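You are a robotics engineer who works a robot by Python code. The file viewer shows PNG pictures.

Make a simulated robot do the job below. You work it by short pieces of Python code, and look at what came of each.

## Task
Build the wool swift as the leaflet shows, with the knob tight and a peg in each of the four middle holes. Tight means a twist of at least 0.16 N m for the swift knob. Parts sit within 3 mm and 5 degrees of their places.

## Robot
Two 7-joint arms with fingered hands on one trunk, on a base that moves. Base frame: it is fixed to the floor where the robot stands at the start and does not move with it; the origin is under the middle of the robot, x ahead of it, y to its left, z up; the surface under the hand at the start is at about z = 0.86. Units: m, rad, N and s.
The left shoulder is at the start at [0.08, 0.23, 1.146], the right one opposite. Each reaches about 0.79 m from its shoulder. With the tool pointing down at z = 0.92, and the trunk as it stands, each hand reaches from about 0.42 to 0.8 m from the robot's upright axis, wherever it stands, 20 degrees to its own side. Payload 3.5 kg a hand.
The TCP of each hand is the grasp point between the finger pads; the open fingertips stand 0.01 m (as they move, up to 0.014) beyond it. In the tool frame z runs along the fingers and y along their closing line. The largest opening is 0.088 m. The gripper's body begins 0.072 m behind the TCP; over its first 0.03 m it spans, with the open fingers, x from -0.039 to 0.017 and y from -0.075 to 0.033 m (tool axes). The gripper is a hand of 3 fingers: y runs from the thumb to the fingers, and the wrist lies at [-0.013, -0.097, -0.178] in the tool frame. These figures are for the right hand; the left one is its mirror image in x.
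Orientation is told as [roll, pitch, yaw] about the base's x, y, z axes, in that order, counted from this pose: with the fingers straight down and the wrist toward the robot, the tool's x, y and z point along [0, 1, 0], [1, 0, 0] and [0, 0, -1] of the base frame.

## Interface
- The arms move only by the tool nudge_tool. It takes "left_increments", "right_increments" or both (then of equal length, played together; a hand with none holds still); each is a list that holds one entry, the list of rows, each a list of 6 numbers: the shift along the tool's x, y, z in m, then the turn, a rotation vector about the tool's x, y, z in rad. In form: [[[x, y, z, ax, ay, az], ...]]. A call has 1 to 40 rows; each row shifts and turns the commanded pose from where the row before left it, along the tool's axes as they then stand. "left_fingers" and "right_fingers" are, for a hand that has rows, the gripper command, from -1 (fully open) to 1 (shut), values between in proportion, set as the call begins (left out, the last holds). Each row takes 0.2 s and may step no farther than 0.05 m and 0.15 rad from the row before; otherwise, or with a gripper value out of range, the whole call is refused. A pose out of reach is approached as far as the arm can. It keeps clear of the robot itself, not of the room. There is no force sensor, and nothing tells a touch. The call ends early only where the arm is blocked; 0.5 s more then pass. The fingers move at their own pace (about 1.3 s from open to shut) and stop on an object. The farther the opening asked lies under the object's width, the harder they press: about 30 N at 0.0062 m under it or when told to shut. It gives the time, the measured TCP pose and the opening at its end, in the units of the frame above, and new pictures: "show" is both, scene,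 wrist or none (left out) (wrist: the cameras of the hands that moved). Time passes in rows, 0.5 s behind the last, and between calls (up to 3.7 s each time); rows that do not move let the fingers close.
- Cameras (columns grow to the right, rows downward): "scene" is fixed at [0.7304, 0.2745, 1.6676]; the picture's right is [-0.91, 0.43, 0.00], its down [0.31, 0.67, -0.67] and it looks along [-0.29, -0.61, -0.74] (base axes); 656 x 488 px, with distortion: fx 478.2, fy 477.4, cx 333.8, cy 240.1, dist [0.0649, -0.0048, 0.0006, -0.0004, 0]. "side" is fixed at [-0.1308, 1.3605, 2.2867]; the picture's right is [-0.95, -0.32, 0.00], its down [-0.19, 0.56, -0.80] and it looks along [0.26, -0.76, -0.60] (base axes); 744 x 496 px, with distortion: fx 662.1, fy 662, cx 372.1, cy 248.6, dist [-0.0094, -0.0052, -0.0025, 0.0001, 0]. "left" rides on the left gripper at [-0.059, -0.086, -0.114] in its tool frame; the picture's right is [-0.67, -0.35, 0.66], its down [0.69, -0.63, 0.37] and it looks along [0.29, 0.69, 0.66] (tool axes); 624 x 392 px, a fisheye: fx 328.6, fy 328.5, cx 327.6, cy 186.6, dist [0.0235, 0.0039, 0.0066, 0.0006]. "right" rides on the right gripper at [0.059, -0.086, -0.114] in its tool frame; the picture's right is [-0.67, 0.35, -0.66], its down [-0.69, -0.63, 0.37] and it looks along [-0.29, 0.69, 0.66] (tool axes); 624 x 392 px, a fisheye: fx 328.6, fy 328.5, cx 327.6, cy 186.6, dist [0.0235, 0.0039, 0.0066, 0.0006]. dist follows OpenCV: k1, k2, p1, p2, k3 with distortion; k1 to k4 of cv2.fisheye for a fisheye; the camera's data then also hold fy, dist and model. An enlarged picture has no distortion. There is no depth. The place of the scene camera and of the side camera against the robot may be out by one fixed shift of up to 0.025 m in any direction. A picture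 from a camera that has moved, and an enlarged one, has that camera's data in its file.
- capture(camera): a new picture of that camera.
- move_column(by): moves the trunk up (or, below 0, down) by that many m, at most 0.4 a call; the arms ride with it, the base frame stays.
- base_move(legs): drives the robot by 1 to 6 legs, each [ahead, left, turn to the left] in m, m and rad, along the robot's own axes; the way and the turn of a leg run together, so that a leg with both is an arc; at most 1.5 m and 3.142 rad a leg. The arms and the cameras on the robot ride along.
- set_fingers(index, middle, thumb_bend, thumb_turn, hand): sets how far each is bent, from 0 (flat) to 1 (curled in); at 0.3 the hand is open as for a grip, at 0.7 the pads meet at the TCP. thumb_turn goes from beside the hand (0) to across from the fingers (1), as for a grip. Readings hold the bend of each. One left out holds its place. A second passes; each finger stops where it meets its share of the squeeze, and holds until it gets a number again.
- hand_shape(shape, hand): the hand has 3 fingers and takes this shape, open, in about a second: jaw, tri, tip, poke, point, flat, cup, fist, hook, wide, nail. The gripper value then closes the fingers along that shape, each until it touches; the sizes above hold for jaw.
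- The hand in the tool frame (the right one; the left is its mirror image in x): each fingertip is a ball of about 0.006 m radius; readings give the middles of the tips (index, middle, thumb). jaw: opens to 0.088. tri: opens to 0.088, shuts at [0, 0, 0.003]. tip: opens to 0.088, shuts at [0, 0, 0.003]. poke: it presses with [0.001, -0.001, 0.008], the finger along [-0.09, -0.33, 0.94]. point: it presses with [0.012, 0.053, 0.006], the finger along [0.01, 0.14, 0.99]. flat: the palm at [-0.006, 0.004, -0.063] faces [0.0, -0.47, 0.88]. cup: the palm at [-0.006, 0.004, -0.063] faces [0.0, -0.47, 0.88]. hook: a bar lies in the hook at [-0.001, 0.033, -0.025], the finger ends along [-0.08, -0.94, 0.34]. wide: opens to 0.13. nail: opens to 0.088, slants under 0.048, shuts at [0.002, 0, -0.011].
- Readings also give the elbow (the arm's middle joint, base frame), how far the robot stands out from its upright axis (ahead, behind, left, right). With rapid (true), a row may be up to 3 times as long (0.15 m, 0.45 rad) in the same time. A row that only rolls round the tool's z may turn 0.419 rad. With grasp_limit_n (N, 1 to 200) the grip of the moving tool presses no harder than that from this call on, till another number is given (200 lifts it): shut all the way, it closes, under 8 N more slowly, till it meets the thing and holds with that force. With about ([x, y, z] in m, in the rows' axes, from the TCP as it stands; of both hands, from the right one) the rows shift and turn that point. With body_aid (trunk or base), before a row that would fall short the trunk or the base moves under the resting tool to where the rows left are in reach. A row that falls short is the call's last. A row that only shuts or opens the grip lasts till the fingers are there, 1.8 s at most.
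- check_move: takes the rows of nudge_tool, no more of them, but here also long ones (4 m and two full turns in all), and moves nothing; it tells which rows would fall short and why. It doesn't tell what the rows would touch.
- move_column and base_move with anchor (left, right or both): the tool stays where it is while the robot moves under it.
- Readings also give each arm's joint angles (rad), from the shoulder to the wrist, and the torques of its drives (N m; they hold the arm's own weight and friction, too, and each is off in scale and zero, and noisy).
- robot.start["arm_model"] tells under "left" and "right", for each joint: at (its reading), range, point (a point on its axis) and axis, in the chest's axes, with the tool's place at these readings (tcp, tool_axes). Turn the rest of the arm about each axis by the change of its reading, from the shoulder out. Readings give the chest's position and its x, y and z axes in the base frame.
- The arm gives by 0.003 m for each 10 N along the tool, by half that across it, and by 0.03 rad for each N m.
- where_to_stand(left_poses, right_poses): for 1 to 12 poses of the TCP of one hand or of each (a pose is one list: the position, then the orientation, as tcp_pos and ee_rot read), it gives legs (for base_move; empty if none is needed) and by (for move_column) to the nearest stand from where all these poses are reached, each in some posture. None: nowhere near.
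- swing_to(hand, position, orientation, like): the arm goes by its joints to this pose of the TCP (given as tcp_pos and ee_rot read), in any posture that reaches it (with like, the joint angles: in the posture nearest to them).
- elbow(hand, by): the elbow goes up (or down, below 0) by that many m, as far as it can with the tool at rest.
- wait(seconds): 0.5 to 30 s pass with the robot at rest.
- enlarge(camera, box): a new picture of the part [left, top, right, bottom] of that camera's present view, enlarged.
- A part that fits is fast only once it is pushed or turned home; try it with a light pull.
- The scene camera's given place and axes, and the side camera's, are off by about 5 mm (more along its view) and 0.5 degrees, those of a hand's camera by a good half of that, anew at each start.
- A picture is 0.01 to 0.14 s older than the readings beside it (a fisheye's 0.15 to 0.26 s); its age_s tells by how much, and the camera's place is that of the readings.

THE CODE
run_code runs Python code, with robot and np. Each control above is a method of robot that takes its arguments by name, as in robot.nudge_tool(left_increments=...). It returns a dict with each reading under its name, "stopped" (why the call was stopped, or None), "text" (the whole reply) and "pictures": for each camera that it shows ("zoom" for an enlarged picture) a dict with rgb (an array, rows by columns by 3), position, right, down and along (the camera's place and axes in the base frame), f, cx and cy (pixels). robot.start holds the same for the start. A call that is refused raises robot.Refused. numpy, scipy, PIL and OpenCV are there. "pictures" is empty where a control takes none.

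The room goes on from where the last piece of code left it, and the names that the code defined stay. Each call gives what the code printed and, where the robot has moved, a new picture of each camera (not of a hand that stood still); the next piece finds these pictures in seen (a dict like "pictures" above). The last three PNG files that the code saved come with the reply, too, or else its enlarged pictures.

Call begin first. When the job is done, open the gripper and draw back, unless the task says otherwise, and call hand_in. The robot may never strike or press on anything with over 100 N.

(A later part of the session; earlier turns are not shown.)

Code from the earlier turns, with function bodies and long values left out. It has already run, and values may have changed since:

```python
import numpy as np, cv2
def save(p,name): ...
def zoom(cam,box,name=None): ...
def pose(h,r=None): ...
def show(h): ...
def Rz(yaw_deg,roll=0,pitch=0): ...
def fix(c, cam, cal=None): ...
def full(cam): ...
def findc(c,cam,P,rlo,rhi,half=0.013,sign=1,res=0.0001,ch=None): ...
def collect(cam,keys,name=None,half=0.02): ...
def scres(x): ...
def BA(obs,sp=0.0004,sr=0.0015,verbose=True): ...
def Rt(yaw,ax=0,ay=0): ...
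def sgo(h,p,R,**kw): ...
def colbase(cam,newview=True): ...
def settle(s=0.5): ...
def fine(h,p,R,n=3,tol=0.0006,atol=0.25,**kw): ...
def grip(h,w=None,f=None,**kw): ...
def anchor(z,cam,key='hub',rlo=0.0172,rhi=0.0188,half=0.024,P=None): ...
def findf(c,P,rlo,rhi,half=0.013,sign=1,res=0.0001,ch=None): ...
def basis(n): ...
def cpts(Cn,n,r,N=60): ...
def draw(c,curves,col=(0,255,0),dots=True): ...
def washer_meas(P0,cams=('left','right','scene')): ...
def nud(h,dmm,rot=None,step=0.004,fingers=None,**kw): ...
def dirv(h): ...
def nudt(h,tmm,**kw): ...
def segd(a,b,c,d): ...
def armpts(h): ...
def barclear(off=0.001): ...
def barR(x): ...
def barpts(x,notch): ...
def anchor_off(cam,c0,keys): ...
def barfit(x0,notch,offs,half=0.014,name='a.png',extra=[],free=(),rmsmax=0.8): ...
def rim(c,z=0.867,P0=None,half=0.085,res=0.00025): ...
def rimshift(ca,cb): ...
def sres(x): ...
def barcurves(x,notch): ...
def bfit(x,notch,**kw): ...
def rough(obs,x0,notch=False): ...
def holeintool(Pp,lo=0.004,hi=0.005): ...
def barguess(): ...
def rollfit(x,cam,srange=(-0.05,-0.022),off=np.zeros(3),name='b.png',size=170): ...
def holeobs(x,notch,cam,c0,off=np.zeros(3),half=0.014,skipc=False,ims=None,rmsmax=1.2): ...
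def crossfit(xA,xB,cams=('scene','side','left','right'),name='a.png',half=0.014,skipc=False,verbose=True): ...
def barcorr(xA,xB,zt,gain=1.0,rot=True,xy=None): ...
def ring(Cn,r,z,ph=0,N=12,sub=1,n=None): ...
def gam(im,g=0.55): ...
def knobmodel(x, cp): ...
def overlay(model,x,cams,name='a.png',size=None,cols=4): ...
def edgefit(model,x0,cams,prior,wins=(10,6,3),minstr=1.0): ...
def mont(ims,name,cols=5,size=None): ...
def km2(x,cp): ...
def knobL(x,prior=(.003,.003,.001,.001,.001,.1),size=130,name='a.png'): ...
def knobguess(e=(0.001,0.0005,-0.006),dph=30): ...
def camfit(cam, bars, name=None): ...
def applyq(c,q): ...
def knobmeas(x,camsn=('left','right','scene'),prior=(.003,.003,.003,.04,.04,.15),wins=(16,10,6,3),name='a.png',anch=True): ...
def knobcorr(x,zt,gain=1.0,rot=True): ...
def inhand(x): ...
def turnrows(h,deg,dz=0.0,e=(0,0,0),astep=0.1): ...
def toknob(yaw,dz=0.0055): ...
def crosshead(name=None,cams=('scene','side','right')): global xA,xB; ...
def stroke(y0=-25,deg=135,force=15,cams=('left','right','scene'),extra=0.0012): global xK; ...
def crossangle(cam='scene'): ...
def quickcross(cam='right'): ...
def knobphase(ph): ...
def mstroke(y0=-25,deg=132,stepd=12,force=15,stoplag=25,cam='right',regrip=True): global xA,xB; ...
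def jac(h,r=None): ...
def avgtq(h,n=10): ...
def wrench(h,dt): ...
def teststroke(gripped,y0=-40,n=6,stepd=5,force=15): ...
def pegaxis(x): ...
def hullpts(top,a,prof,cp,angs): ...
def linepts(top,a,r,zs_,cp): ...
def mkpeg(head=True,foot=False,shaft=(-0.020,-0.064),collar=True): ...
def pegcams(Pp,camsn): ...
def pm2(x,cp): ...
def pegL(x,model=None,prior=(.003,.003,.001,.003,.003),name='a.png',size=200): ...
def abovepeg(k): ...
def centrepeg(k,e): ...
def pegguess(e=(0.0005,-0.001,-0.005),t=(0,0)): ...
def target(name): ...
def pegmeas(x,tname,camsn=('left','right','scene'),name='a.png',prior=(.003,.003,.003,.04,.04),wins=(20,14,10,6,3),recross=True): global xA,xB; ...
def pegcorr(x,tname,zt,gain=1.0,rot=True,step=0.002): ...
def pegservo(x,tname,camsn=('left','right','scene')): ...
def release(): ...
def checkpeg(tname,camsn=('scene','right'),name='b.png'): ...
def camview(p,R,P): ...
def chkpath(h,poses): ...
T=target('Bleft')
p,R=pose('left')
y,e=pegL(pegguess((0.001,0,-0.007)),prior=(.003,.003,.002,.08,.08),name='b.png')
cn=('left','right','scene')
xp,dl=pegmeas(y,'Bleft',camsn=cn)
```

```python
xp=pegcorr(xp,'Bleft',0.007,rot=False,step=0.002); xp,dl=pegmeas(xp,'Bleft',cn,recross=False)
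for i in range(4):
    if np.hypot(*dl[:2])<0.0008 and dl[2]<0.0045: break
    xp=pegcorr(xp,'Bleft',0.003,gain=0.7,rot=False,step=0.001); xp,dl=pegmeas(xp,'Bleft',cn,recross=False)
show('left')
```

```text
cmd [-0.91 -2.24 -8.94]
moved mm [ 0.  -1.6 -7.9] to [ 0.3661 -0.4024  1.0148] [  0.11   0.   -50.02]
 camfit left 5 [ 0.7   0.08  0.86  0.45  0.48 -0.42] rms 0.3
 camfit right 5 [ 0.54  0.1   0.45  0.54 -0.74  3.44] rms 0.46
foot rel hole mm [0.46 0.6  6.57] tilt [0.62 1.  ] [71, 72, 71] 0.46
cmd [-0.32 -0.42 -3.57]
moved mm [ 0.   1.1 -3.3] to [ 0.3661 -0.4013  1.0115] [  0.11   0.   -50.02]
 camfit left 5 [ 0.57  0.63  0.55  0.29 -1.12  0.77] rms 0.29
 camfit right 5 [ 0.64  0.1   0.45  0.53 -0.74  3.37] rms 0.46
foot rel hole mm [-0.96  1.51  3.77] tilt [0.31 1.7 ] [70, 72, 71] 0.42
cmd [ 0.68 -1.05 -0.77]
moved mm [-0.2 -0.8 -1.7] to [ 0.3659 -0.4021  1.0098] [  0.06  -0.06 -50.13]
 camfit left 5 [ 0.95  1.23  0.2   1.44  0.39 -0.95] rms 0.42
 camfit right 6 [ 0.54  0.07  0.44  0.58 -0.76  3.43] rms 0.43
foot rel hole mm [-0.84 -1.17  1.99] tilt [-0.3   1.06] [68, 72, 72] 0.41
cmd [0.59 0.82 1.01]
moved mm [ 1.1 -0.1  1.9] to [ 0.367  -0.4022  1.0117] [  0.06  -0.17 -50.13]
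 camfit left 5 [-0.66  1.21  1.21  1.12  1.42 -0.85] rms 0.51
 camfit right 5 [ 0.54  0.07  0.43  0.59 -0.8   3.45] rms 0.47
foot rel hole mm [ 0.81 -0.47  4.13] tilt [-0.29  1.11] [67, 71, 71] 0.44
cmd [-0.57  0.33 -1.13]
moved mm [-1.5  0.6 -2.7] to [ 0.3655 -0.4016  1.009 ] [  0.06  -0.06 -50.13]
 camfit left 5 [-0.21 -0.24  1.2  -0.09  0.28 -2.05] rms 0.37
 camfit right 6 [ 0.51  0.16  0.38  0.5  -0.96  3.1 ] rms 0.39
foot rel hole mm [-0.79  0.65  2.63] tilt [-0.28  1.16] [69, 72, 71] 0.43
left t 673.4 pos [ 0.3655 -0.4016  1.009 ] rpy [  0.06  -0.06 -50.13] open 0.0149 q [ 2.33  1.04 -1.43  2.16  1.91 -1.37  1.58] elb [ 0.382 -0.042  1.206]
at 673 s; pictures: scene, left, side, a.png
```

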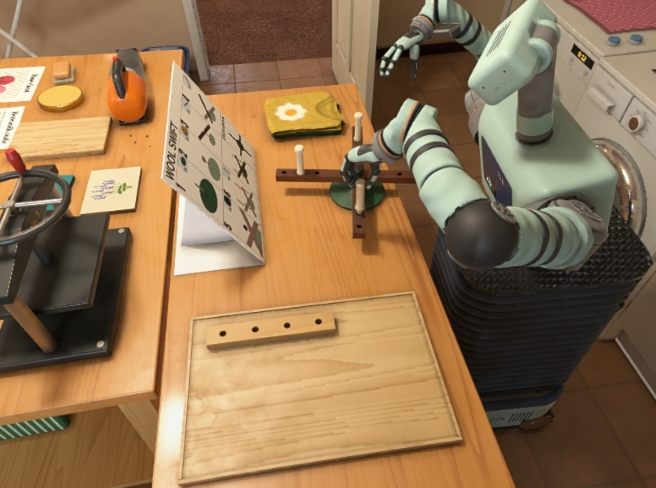

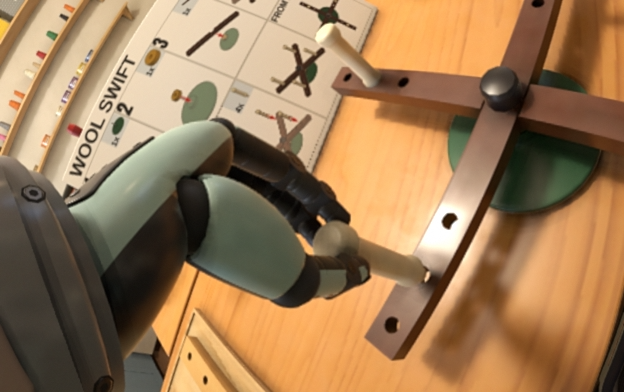

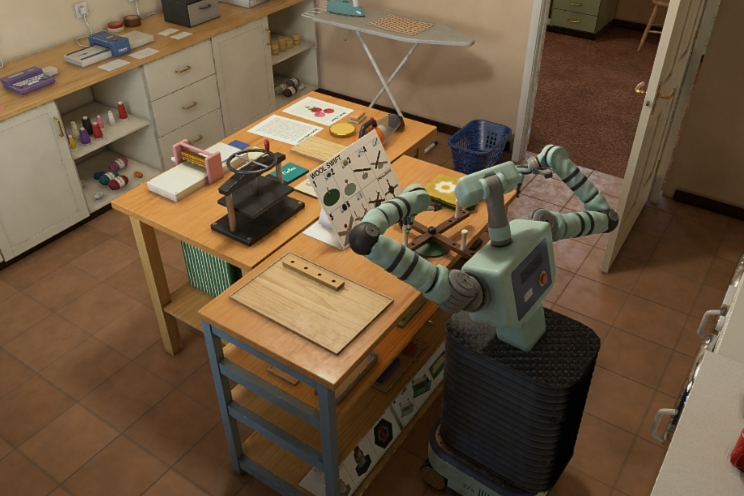

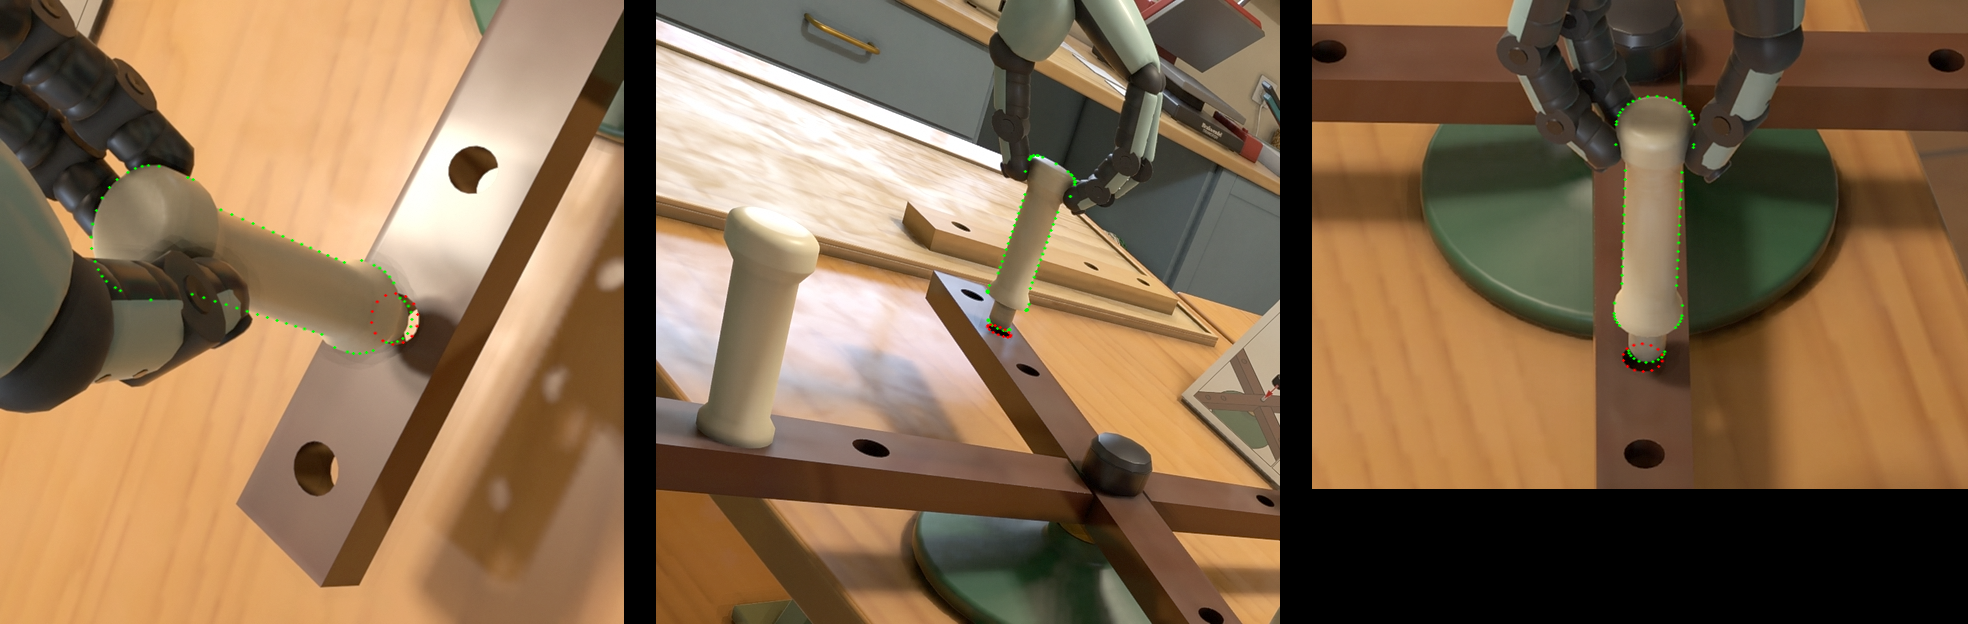

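```python
nud('left',[0.6,-0.5,-6],step=0.001); xp[2]-=0.006
xp,dl=pegmeas(xp,'Bleft',cn,recross=True); show('left')
```

```text
moved mm [ 0.2 -1.  -4.9] to [ 0.3657 -0.4026  1.0041] [  0.06  -0.06 -50.13]
A [  2.83   1.78 -12.59] [-26.11   0.12  -0.  ]  B top [  2.96   1.46 -12.75] [63.84 -0.12 -0.  ] mouth [  2.97   1.47 -21.75] angle 89.95
 camfit left 4 [ 0.41  0.21  0.96  0.46 -0.45 -1.19] rms 0.37
 camfit right 5 [ 0.4   0.16  0.68  0.3  -0.27  2.69] rms 0.38
foot rel hole mm [-0.25 -0.52 -3.73] tilt [-0.12  0.9 ] [71, 71, 70] 0.43
left t 675.6 pos [ 0.3657 -0.4026  1.0041] rpy [  0.06  -0.06 -50.13] open 0.0149 q [ 2.32  1.03 -1.44  2.17  1.89 -1.36  1.6 ] elb [ 0.384 -0.041  1.205]
at 676 s; pictures: scene, left, side, c.png, a.png
```

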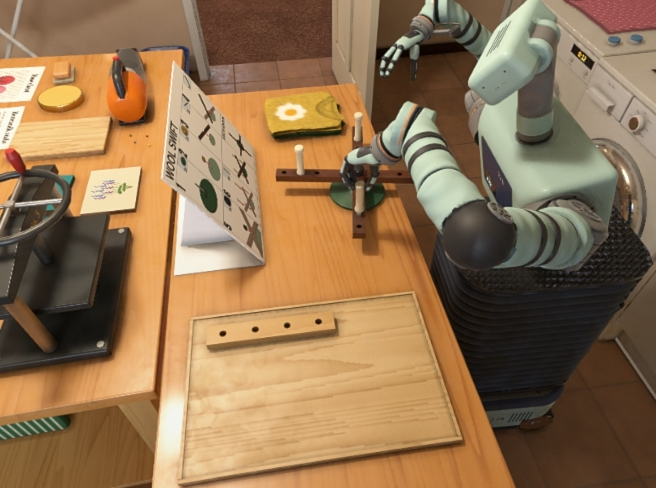

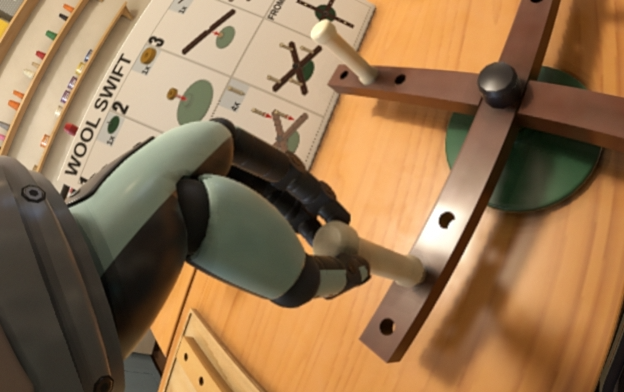

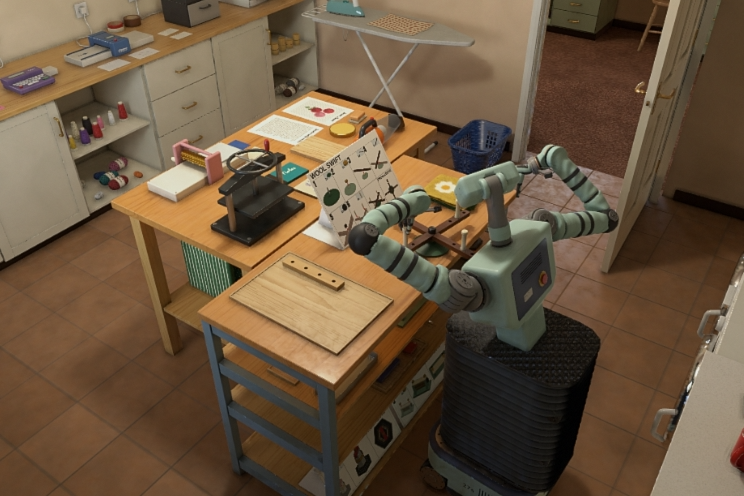

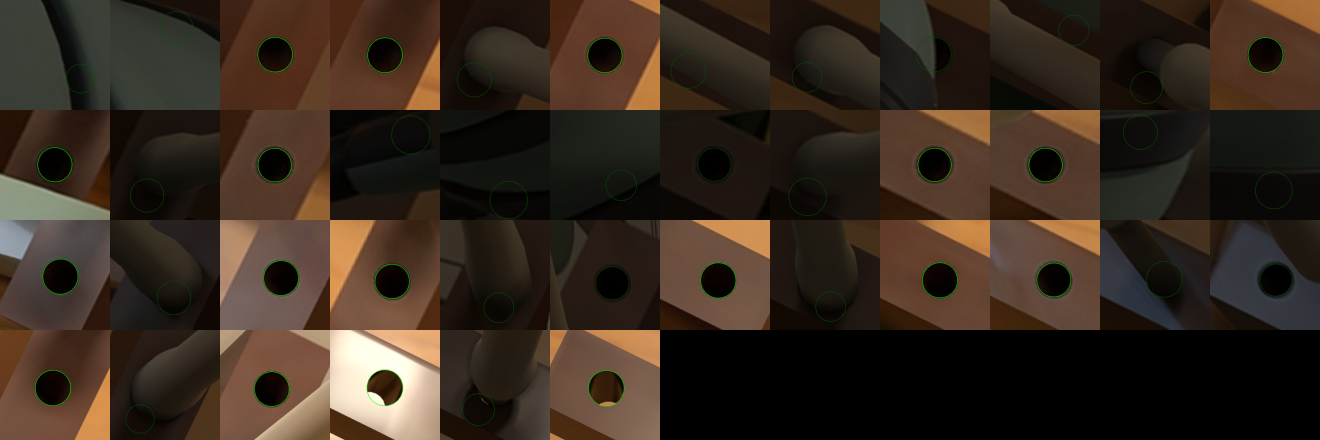

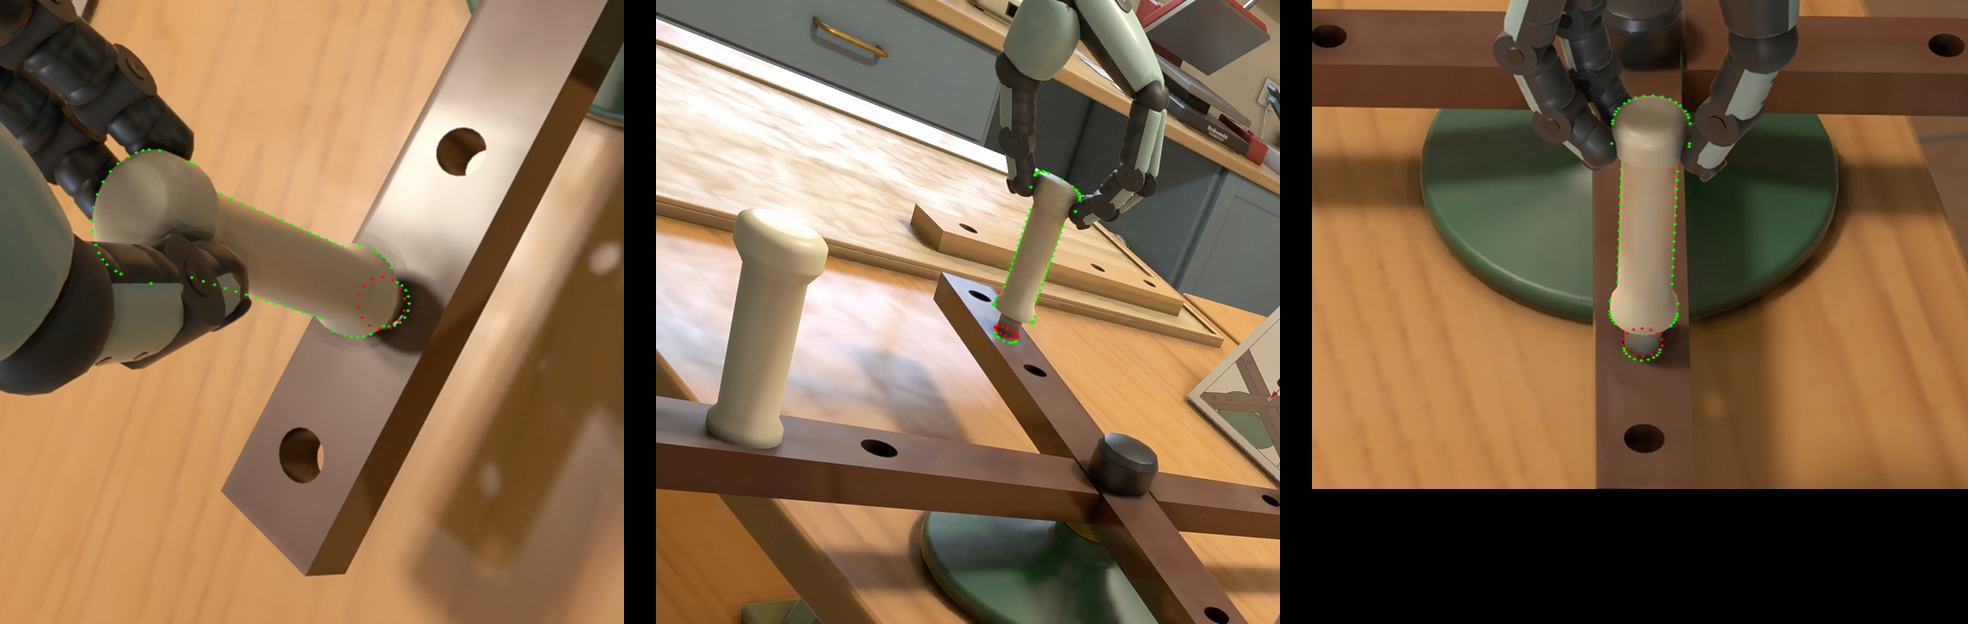

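```python
nud('left',[-0.3,0.3,-7],step=0.0012); xp[2]-=0.007
xp,dl=pegmeas(xp,'Bleft',cn,recross=True,name='b.png')
d=max(-(0.0159+dl[2])*1000,-7); print(d)
nud('left',[0,0,d],step=0.001); xp[2]+=d/1000
xp,dl=pegmeas(xp,'Bleft',cn,recross=True); show('left')
```

```text
moved mm [ 0.9  1.5 -8.4] to [ 0.3666 -0.4011  0.9957] [  0.06  -0.06 -50.13]
A [  2.85   1.93 -12.53] [-26.06   0.12  -0.  ]  B top [  2.99   1.66 -12.63] [63.91 -0.1  -0.  ] mouth [  2.99   1.68 -21.63] angle 89.97
 camfit left 3 [ 0.53  0.67  0.31  0.1  -0.76 -0.62] rms 0.28
 camfit right 5 [ 0.53  0.14  0.59  0.6  -0.44  3.22] rms 0.44
foot rel hole mm [ -0.36   0.21 -11.44] tilt [-0.17  1.06] [71, 65, 67] 0.43
-4.462240240656088
moved mm [-1.2 -0.7 -3.7] to [ 0.3654 -0.4018  0.992 ] [  0.11   0.   -50.02]
A [  2.79   1.85 -12.62] [-25.82   0.15  -0.  ]  B top [  2.84   1.64 -12.73] [64.16 -0.1  -0.  ] mouth [  2.85   1.66 -21.73] angle 89.98
 camfit left 3 [ 0.52  0.01  0.04  0.3  -0.08 -1.06] rms 0.22
 camfit right 5 [ 0.54  0.38  0.37  0.95 -0.39  2.2 ] rms 0.34
foot rel hole mm [ -0.35   0.15 -15.2 ] tilt [-0.22  1.  ] [70, 64, 61] 0.45
left t 679.6 pos [ 0.3654 -0.4018  0.992 ] rpy [  0.11   0.   -50.02] open 0.0149 q [ 2.3   1.03 -1.45  2.19  1.85 -1.35  1.62] elb [ 0.388 -0.04   1.198]
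at 680 s; pictures: scene, left, side, b.png, c.png, a.png
```

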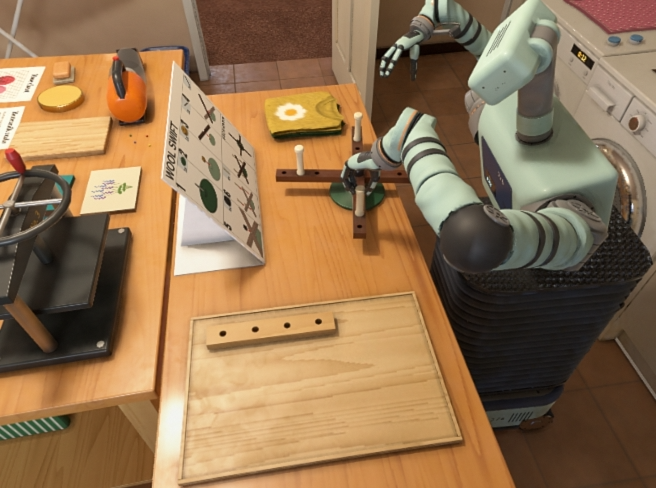

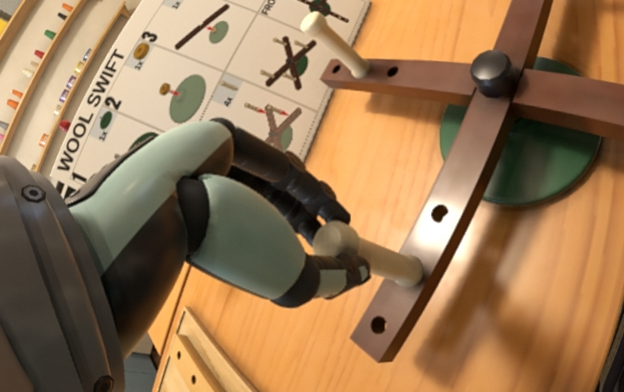

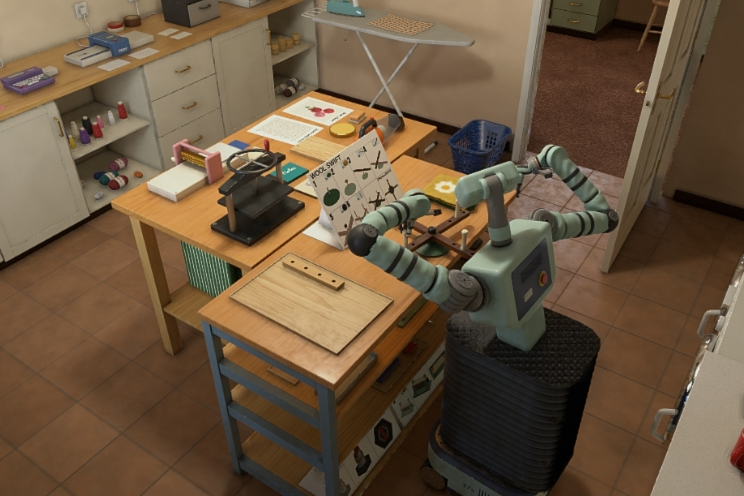

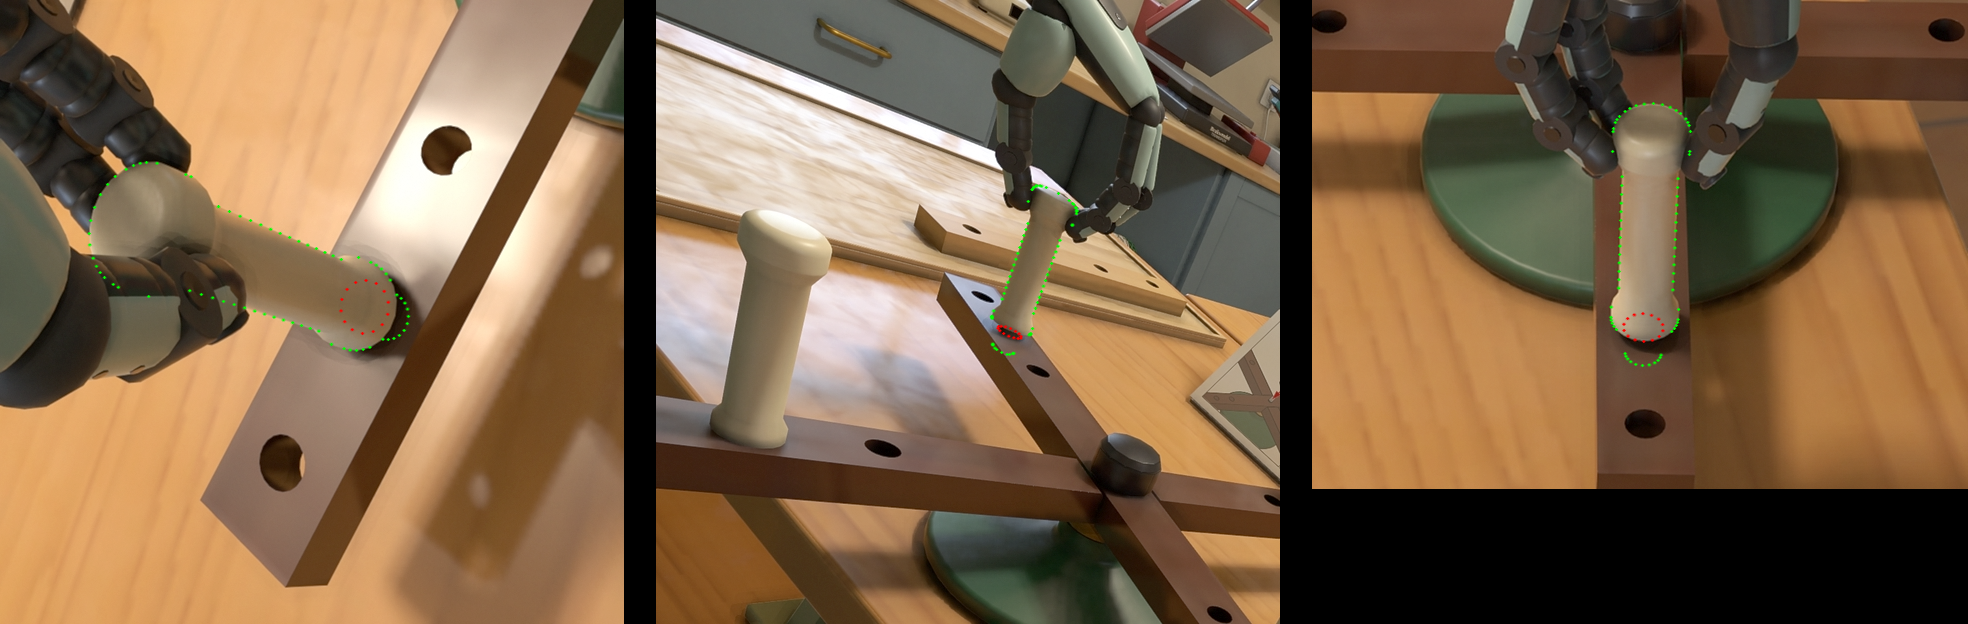

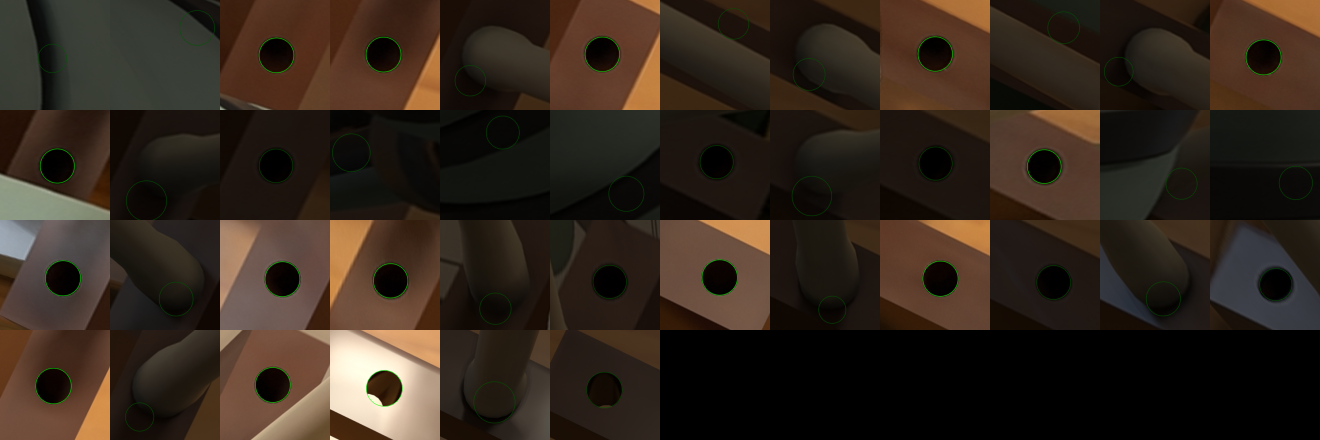

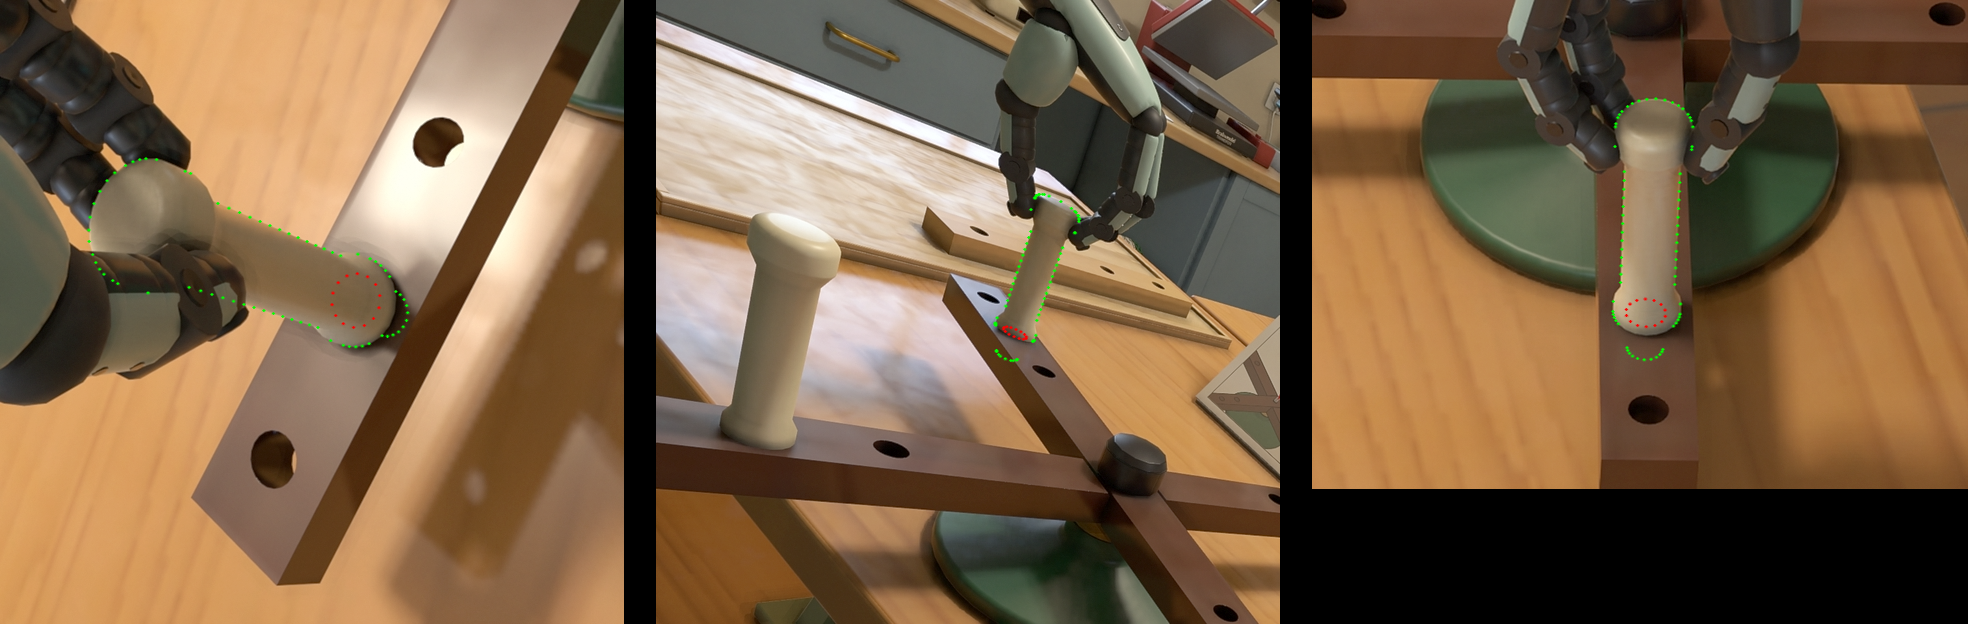

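```python
nud('left',[0,0,-1.4],step=0.0007); xp[2]-=0.001
xp,dl=pegmeas(xp,'Bleft',cn,recross=True)
release(); show('left')
crosshead(cams=('scene','side','right')); y,cams=checkpeg('Bleft',('scene','right','left'))
```

```text
moved mm [ 0.4  0.  -1.1] to [ 0.3658 -0.4018  0.9909] [  0.11   0.   -50.02]
A [  2.84   1.94 -12.59] [-25.83   0.12  -0.  ]  B top [  2.99   1.82 -12.59] [64.16  0.34 -0.  ] mouth [  2.96   1.77 -21.59] angle 89.99
 camfit left 3 [ 0.87 -0.26 -0.39  0.91  0.55 -0.83] rms 0.35
 camfit right 5 [ 0.61  0.12  0.55  0.52 -0.38  3.01] rms 0.41
foot rel hole mm [  0.28  -0.45 -15.96] tilt [-0.32  1.02] [71, 66, 63] 0.41
moved mm [ 0.7 -1.1  0.8] to [ 0.3665 -0.4029  0.9917] [  0.11   0.   -50.02]
open 0.0414 bend [0.5, 0.5, 0.51, 1.0] tips [[-0.005, 0.0282, 0.003], [0.0091, 0.028, 0.0027], [-0.0001, -0.0293, 0.0029]]
left t 685.3 pos [ 0.3676 -0.4026  1.0507] rpy [  0.11  -0.06 -50.02] open 0.0414 q [ 2.4   1.05 -1.4   2.08  2.05 -1.42  1.51] elb [ 0.371 -0.038  1.223]
A [  2.82   1.85 -12.67] [-25.95   0.17  -0.  ]  B top [  2.96   1.8  -12.69] [64.07 -0.08  0.  ] mouth [  2.97   1.81 -21.69] angle 90.02
 camfit right 5 [0.63 0.74 0.63 0.26 0.15 1.62] rms 0.35
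 camfit left 5 [-0.19  0.38 -0.22  0.96  1.02 -1.62] rms 0.54
Bleft collar rel hole mm [ 0.65 -0.24 -1.19] tilt [-0.03 -0.01] [69, 68, 67] 0.42
at 685 s; pictures: scene, left, side, c.png, a.png, b.png
```

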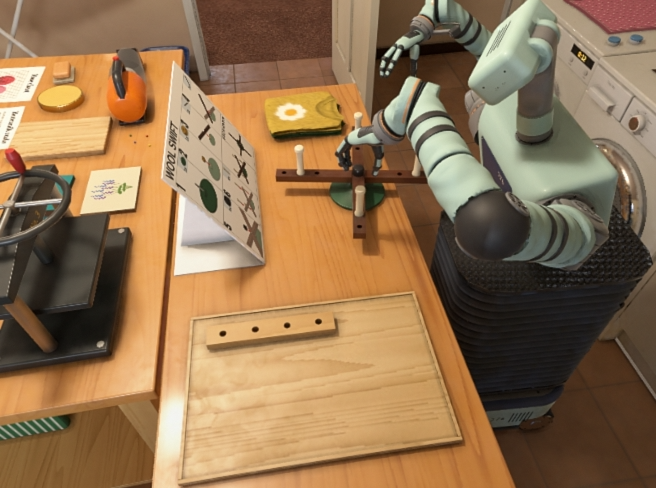

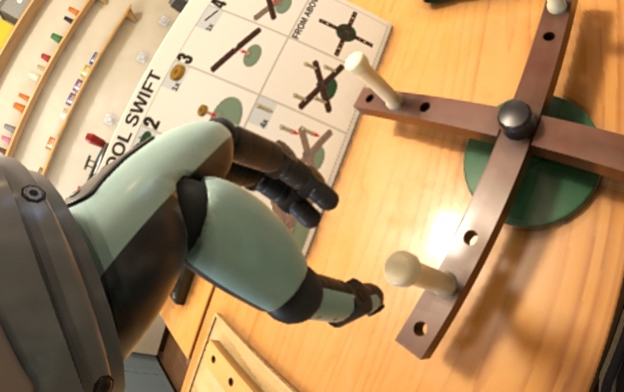

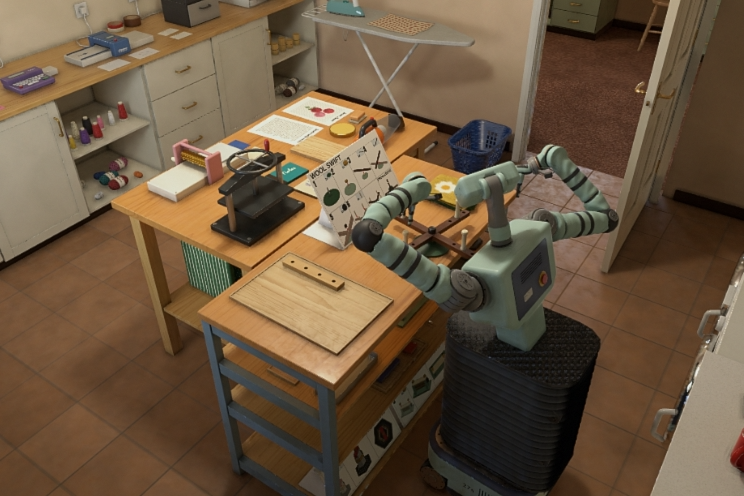

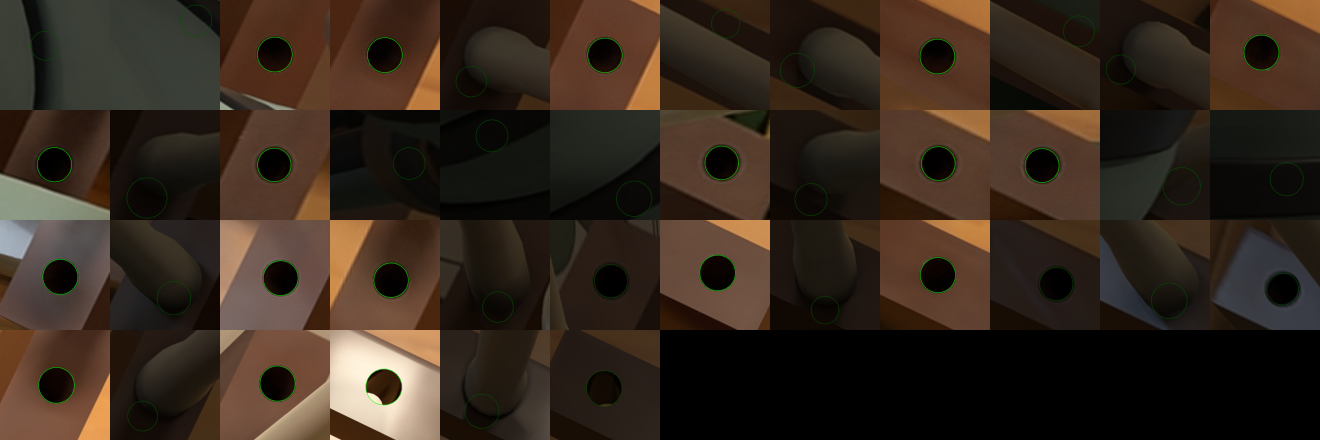

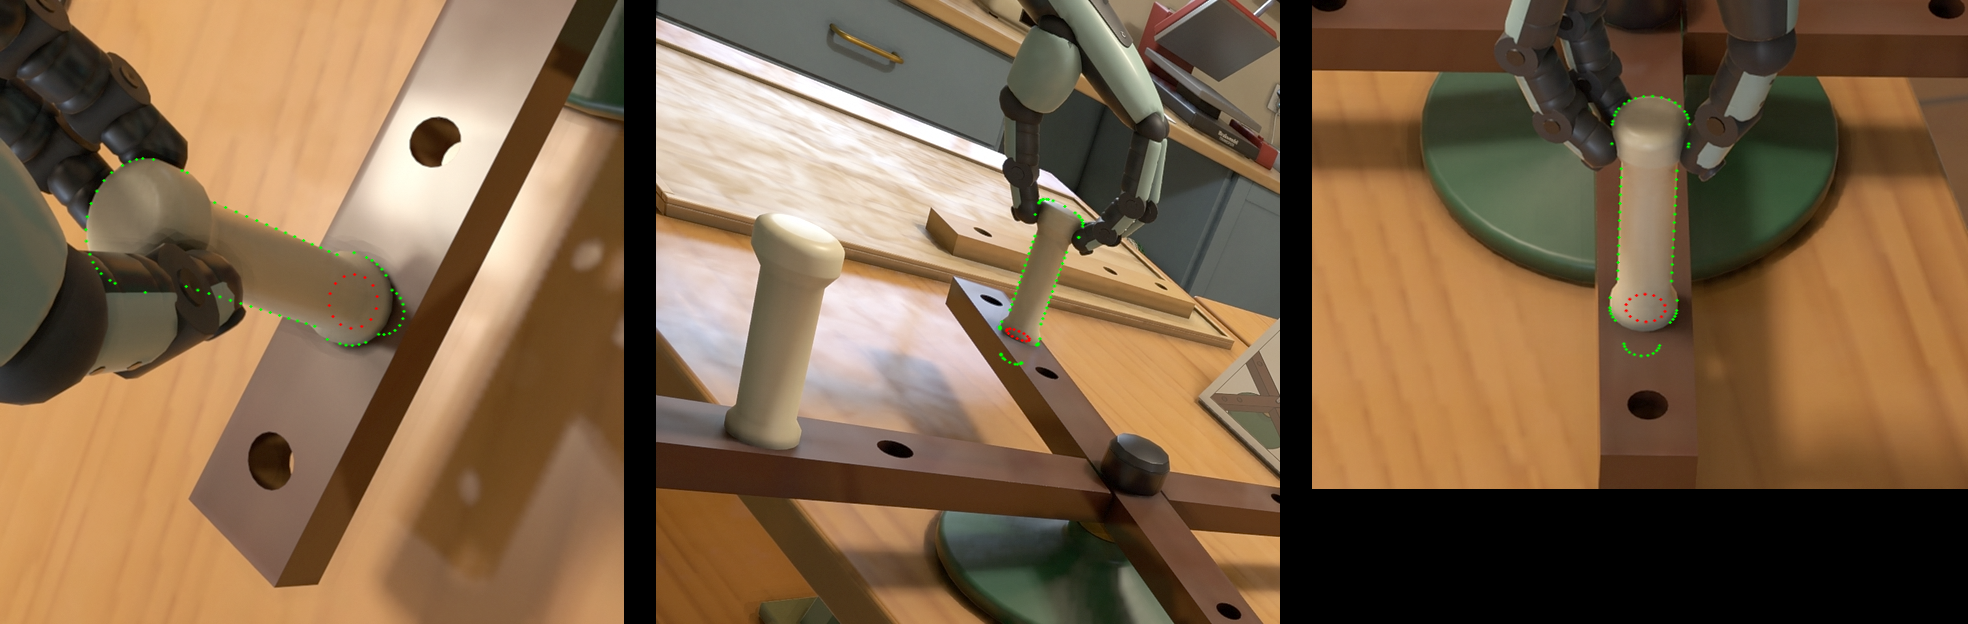

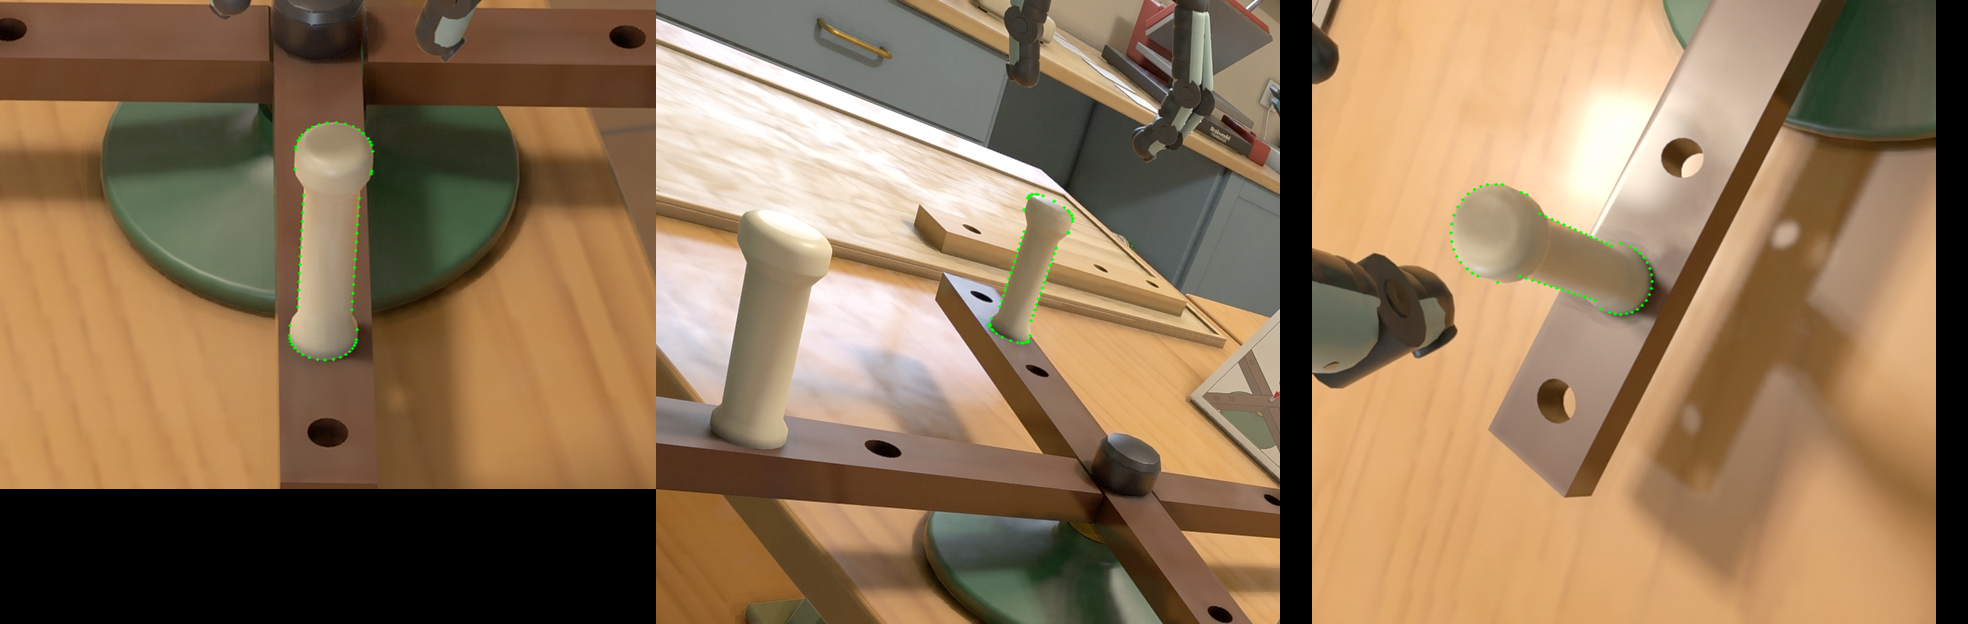

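```python
sgo('left',[0.40,-0.33,1.10],Rz(-45))
sgo('left',[0.56,-0.08,1.10],Rz(-20),fingers=-1); settle(2)
crosshead(cams=('scene','side','right'))
for nme in ('Bright','Afar','Anear','Bleft'):
    checkpeg(nme,('scene','right'),name=None)
a=zoom('scene',[255,90,455,250]); b=zoom('right',[10,20,310,260]); c=zoom('side',[300,125,410,255])
save(a,'a.png'); save(b,'b.png'); save(c,'c.png')
```

```text
err mm,deg [-1.6 -1.   2.1] [-0.24  0.08 -0.15]
left t 686.5 pos [ 0.3984 -0.331   1.1021] rpy [ -0.23  -0.11 -45.15] open 0.0422 q [ 2.44  1.28 -1.37  2.06  2.24 -1.54  1.39] elb [0.351 0.033 1.222]
err mm,deg [ 2.6  0.1 -0.1] [ 0.22 -0.08 -0.11]
left t 689.5 pos [ 0.5626 -0.0799  1.0999] rpy [  0.23   0.   -20.11] open 0.0881 q [ 2.22  1.77 -1.38  1.76  2.2  -1.67  1.  ] elb [0.288 0.146 1.156]
A [  2.88   1.93 -12.54] [-25.87   0.12  -0.  ]  B top [  2.98   1.67 -12.71] [64.08 -0.03  0.  ] mouth [  2.98   1.67 -21.71] angle 89.95
 camfit right 5 [ 1.84 -0.34  0.24  0.49  0.47  1.68] rms 0.53
Bright collar rel hole mm [-0.39  0.05 -0.84] tilt [-0.15  0.31] [69, 69] 0.46
 camfit right 6 [ 2.08 -0.7   0.14  1.05  0.57  2.67] rms 0.61
Afar collar rel hole mm [-0.76  0.02 -0.98] tilt [-0.11  0.18] [69, 68] 0.44
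 camfit right 6 [ 2.09 -0.71  0.13  1.07  0.57  2.7 ] rms 0.62
Anear collar rel hole mm [-0.4  -0.55 -0.94] tilt [-0.05  0.15] [69, 69] 0.46
 camfit right 7 [ 2.08 -0.89  0.09  1.5   0.51  2.98] rms 0.61
Bleft collar rel hole mm [ 0.57 -0.04 -0.94] tilt [0.01 0.1 ] [69, 68] 0.45
at 692 s; pictures: scene, left, side, a.png, b.png, c.png
```

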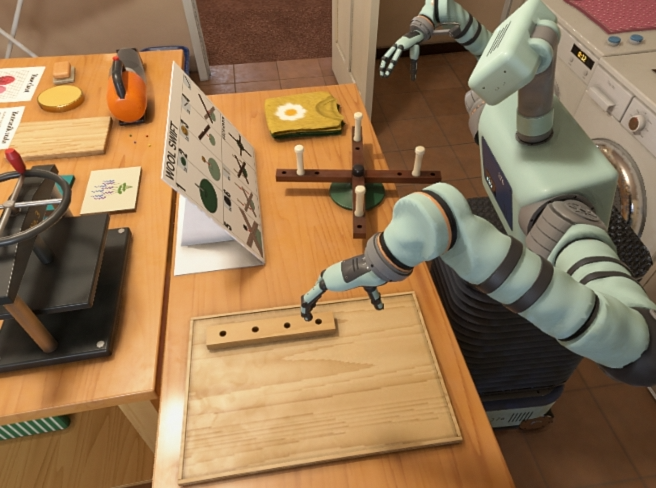

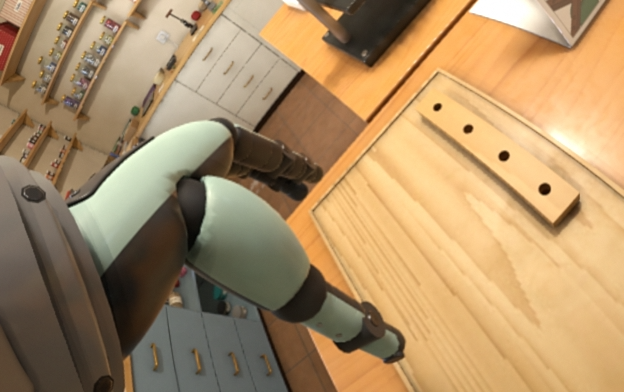

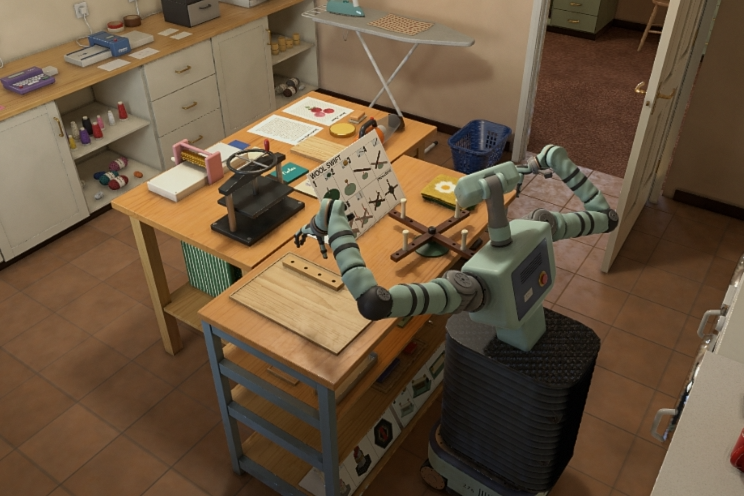

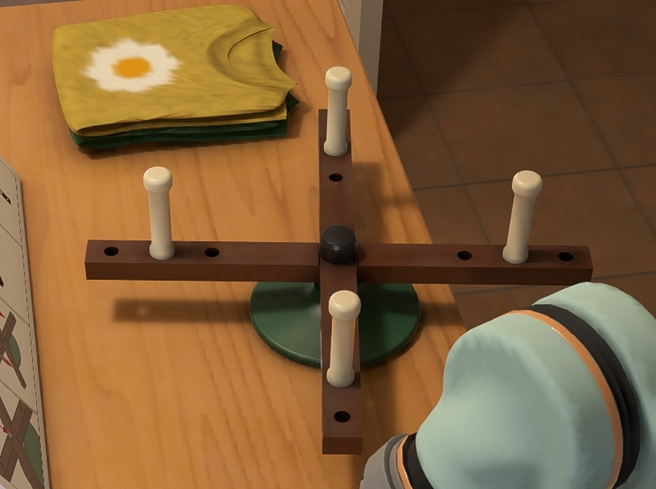

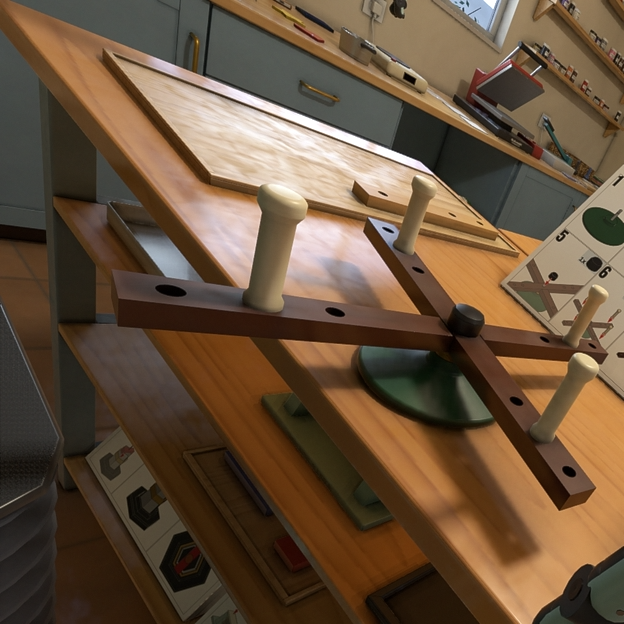

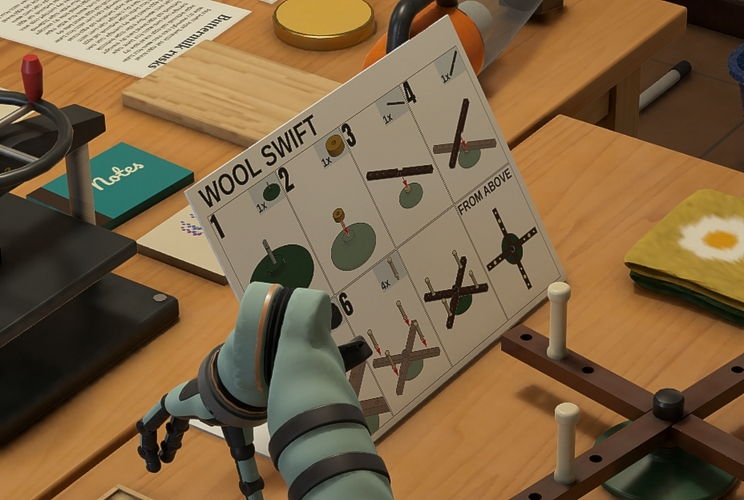

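```python
cands={k:v for k,v in globals().items() if isinstance(v,np.ndarray) and v.shape==(6,) and abs(v[0]-0.305)<0.01 and abs(v[1]+0.528)<0.01 and 0.935<v[2]<0.95}
for k,v in cands.items(): print(k,(v[:3]).round(4),np.degrees(v[3:]).round(1))
x0=cands.get('xk', next(iter(cands.values())) if cands else np.r_[0.305,-0.528,0.9407,0,0,0])
yk=knobmeas(x0.copy(),camsn=('right','scene','side'))
print('knob top',yk[:3].round(4),'gap over bars mm',round((yk[2]-0.018-target('Bleft')[2])*1000,2))
s0=robot.start['pictures']
mont([np.asarray(s0['scene']['rgb']),np.asarray(full('scene')['rgb'])],'b.png',cols=2)
mont([np.asarray(s0['side']['rgb']),np.asarray(full('side')['rgb'])],'c.png',cols=2)
show('left'); show('right')
```

```text
xK [ 0.3055 -0.5282  0.9405] [ 0.6  0.3 10.4]
 camfit right 6 [ 2.09 -0.71  0.12  1.1   0.57  2.7 ] rms 0.61
knob bottom rel tip mm [  3.27   1.62 -11.63] tilt deg [0.55 0.39] phase 10.6 [103, 109, 108] 0.61
knob top [ 0.3055 -0.528   0.9406] gap over bars mm 1.01
left t 691.5 pos [ 0.5626 -0.08    1.0999] rpy [  0.23   0.   -20.11] open 0.0881 q [ 2.22  1.77 -1.38  1.76  2.2  -1.67  1.  ] elb [0.288 0.146 1.156]
right t 691.5 pos [ 0.0904 -0.7194  1.0292] rpy [ 15.7  -21.43   5.21] open 0.088 q [-0.61  1.02  1.55  2.28  2.74 -1.52  0.3 ] elb [-0.267 -0.723  0.97 ]
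at 692 s; pictures: a.png, b.png, c.png
```

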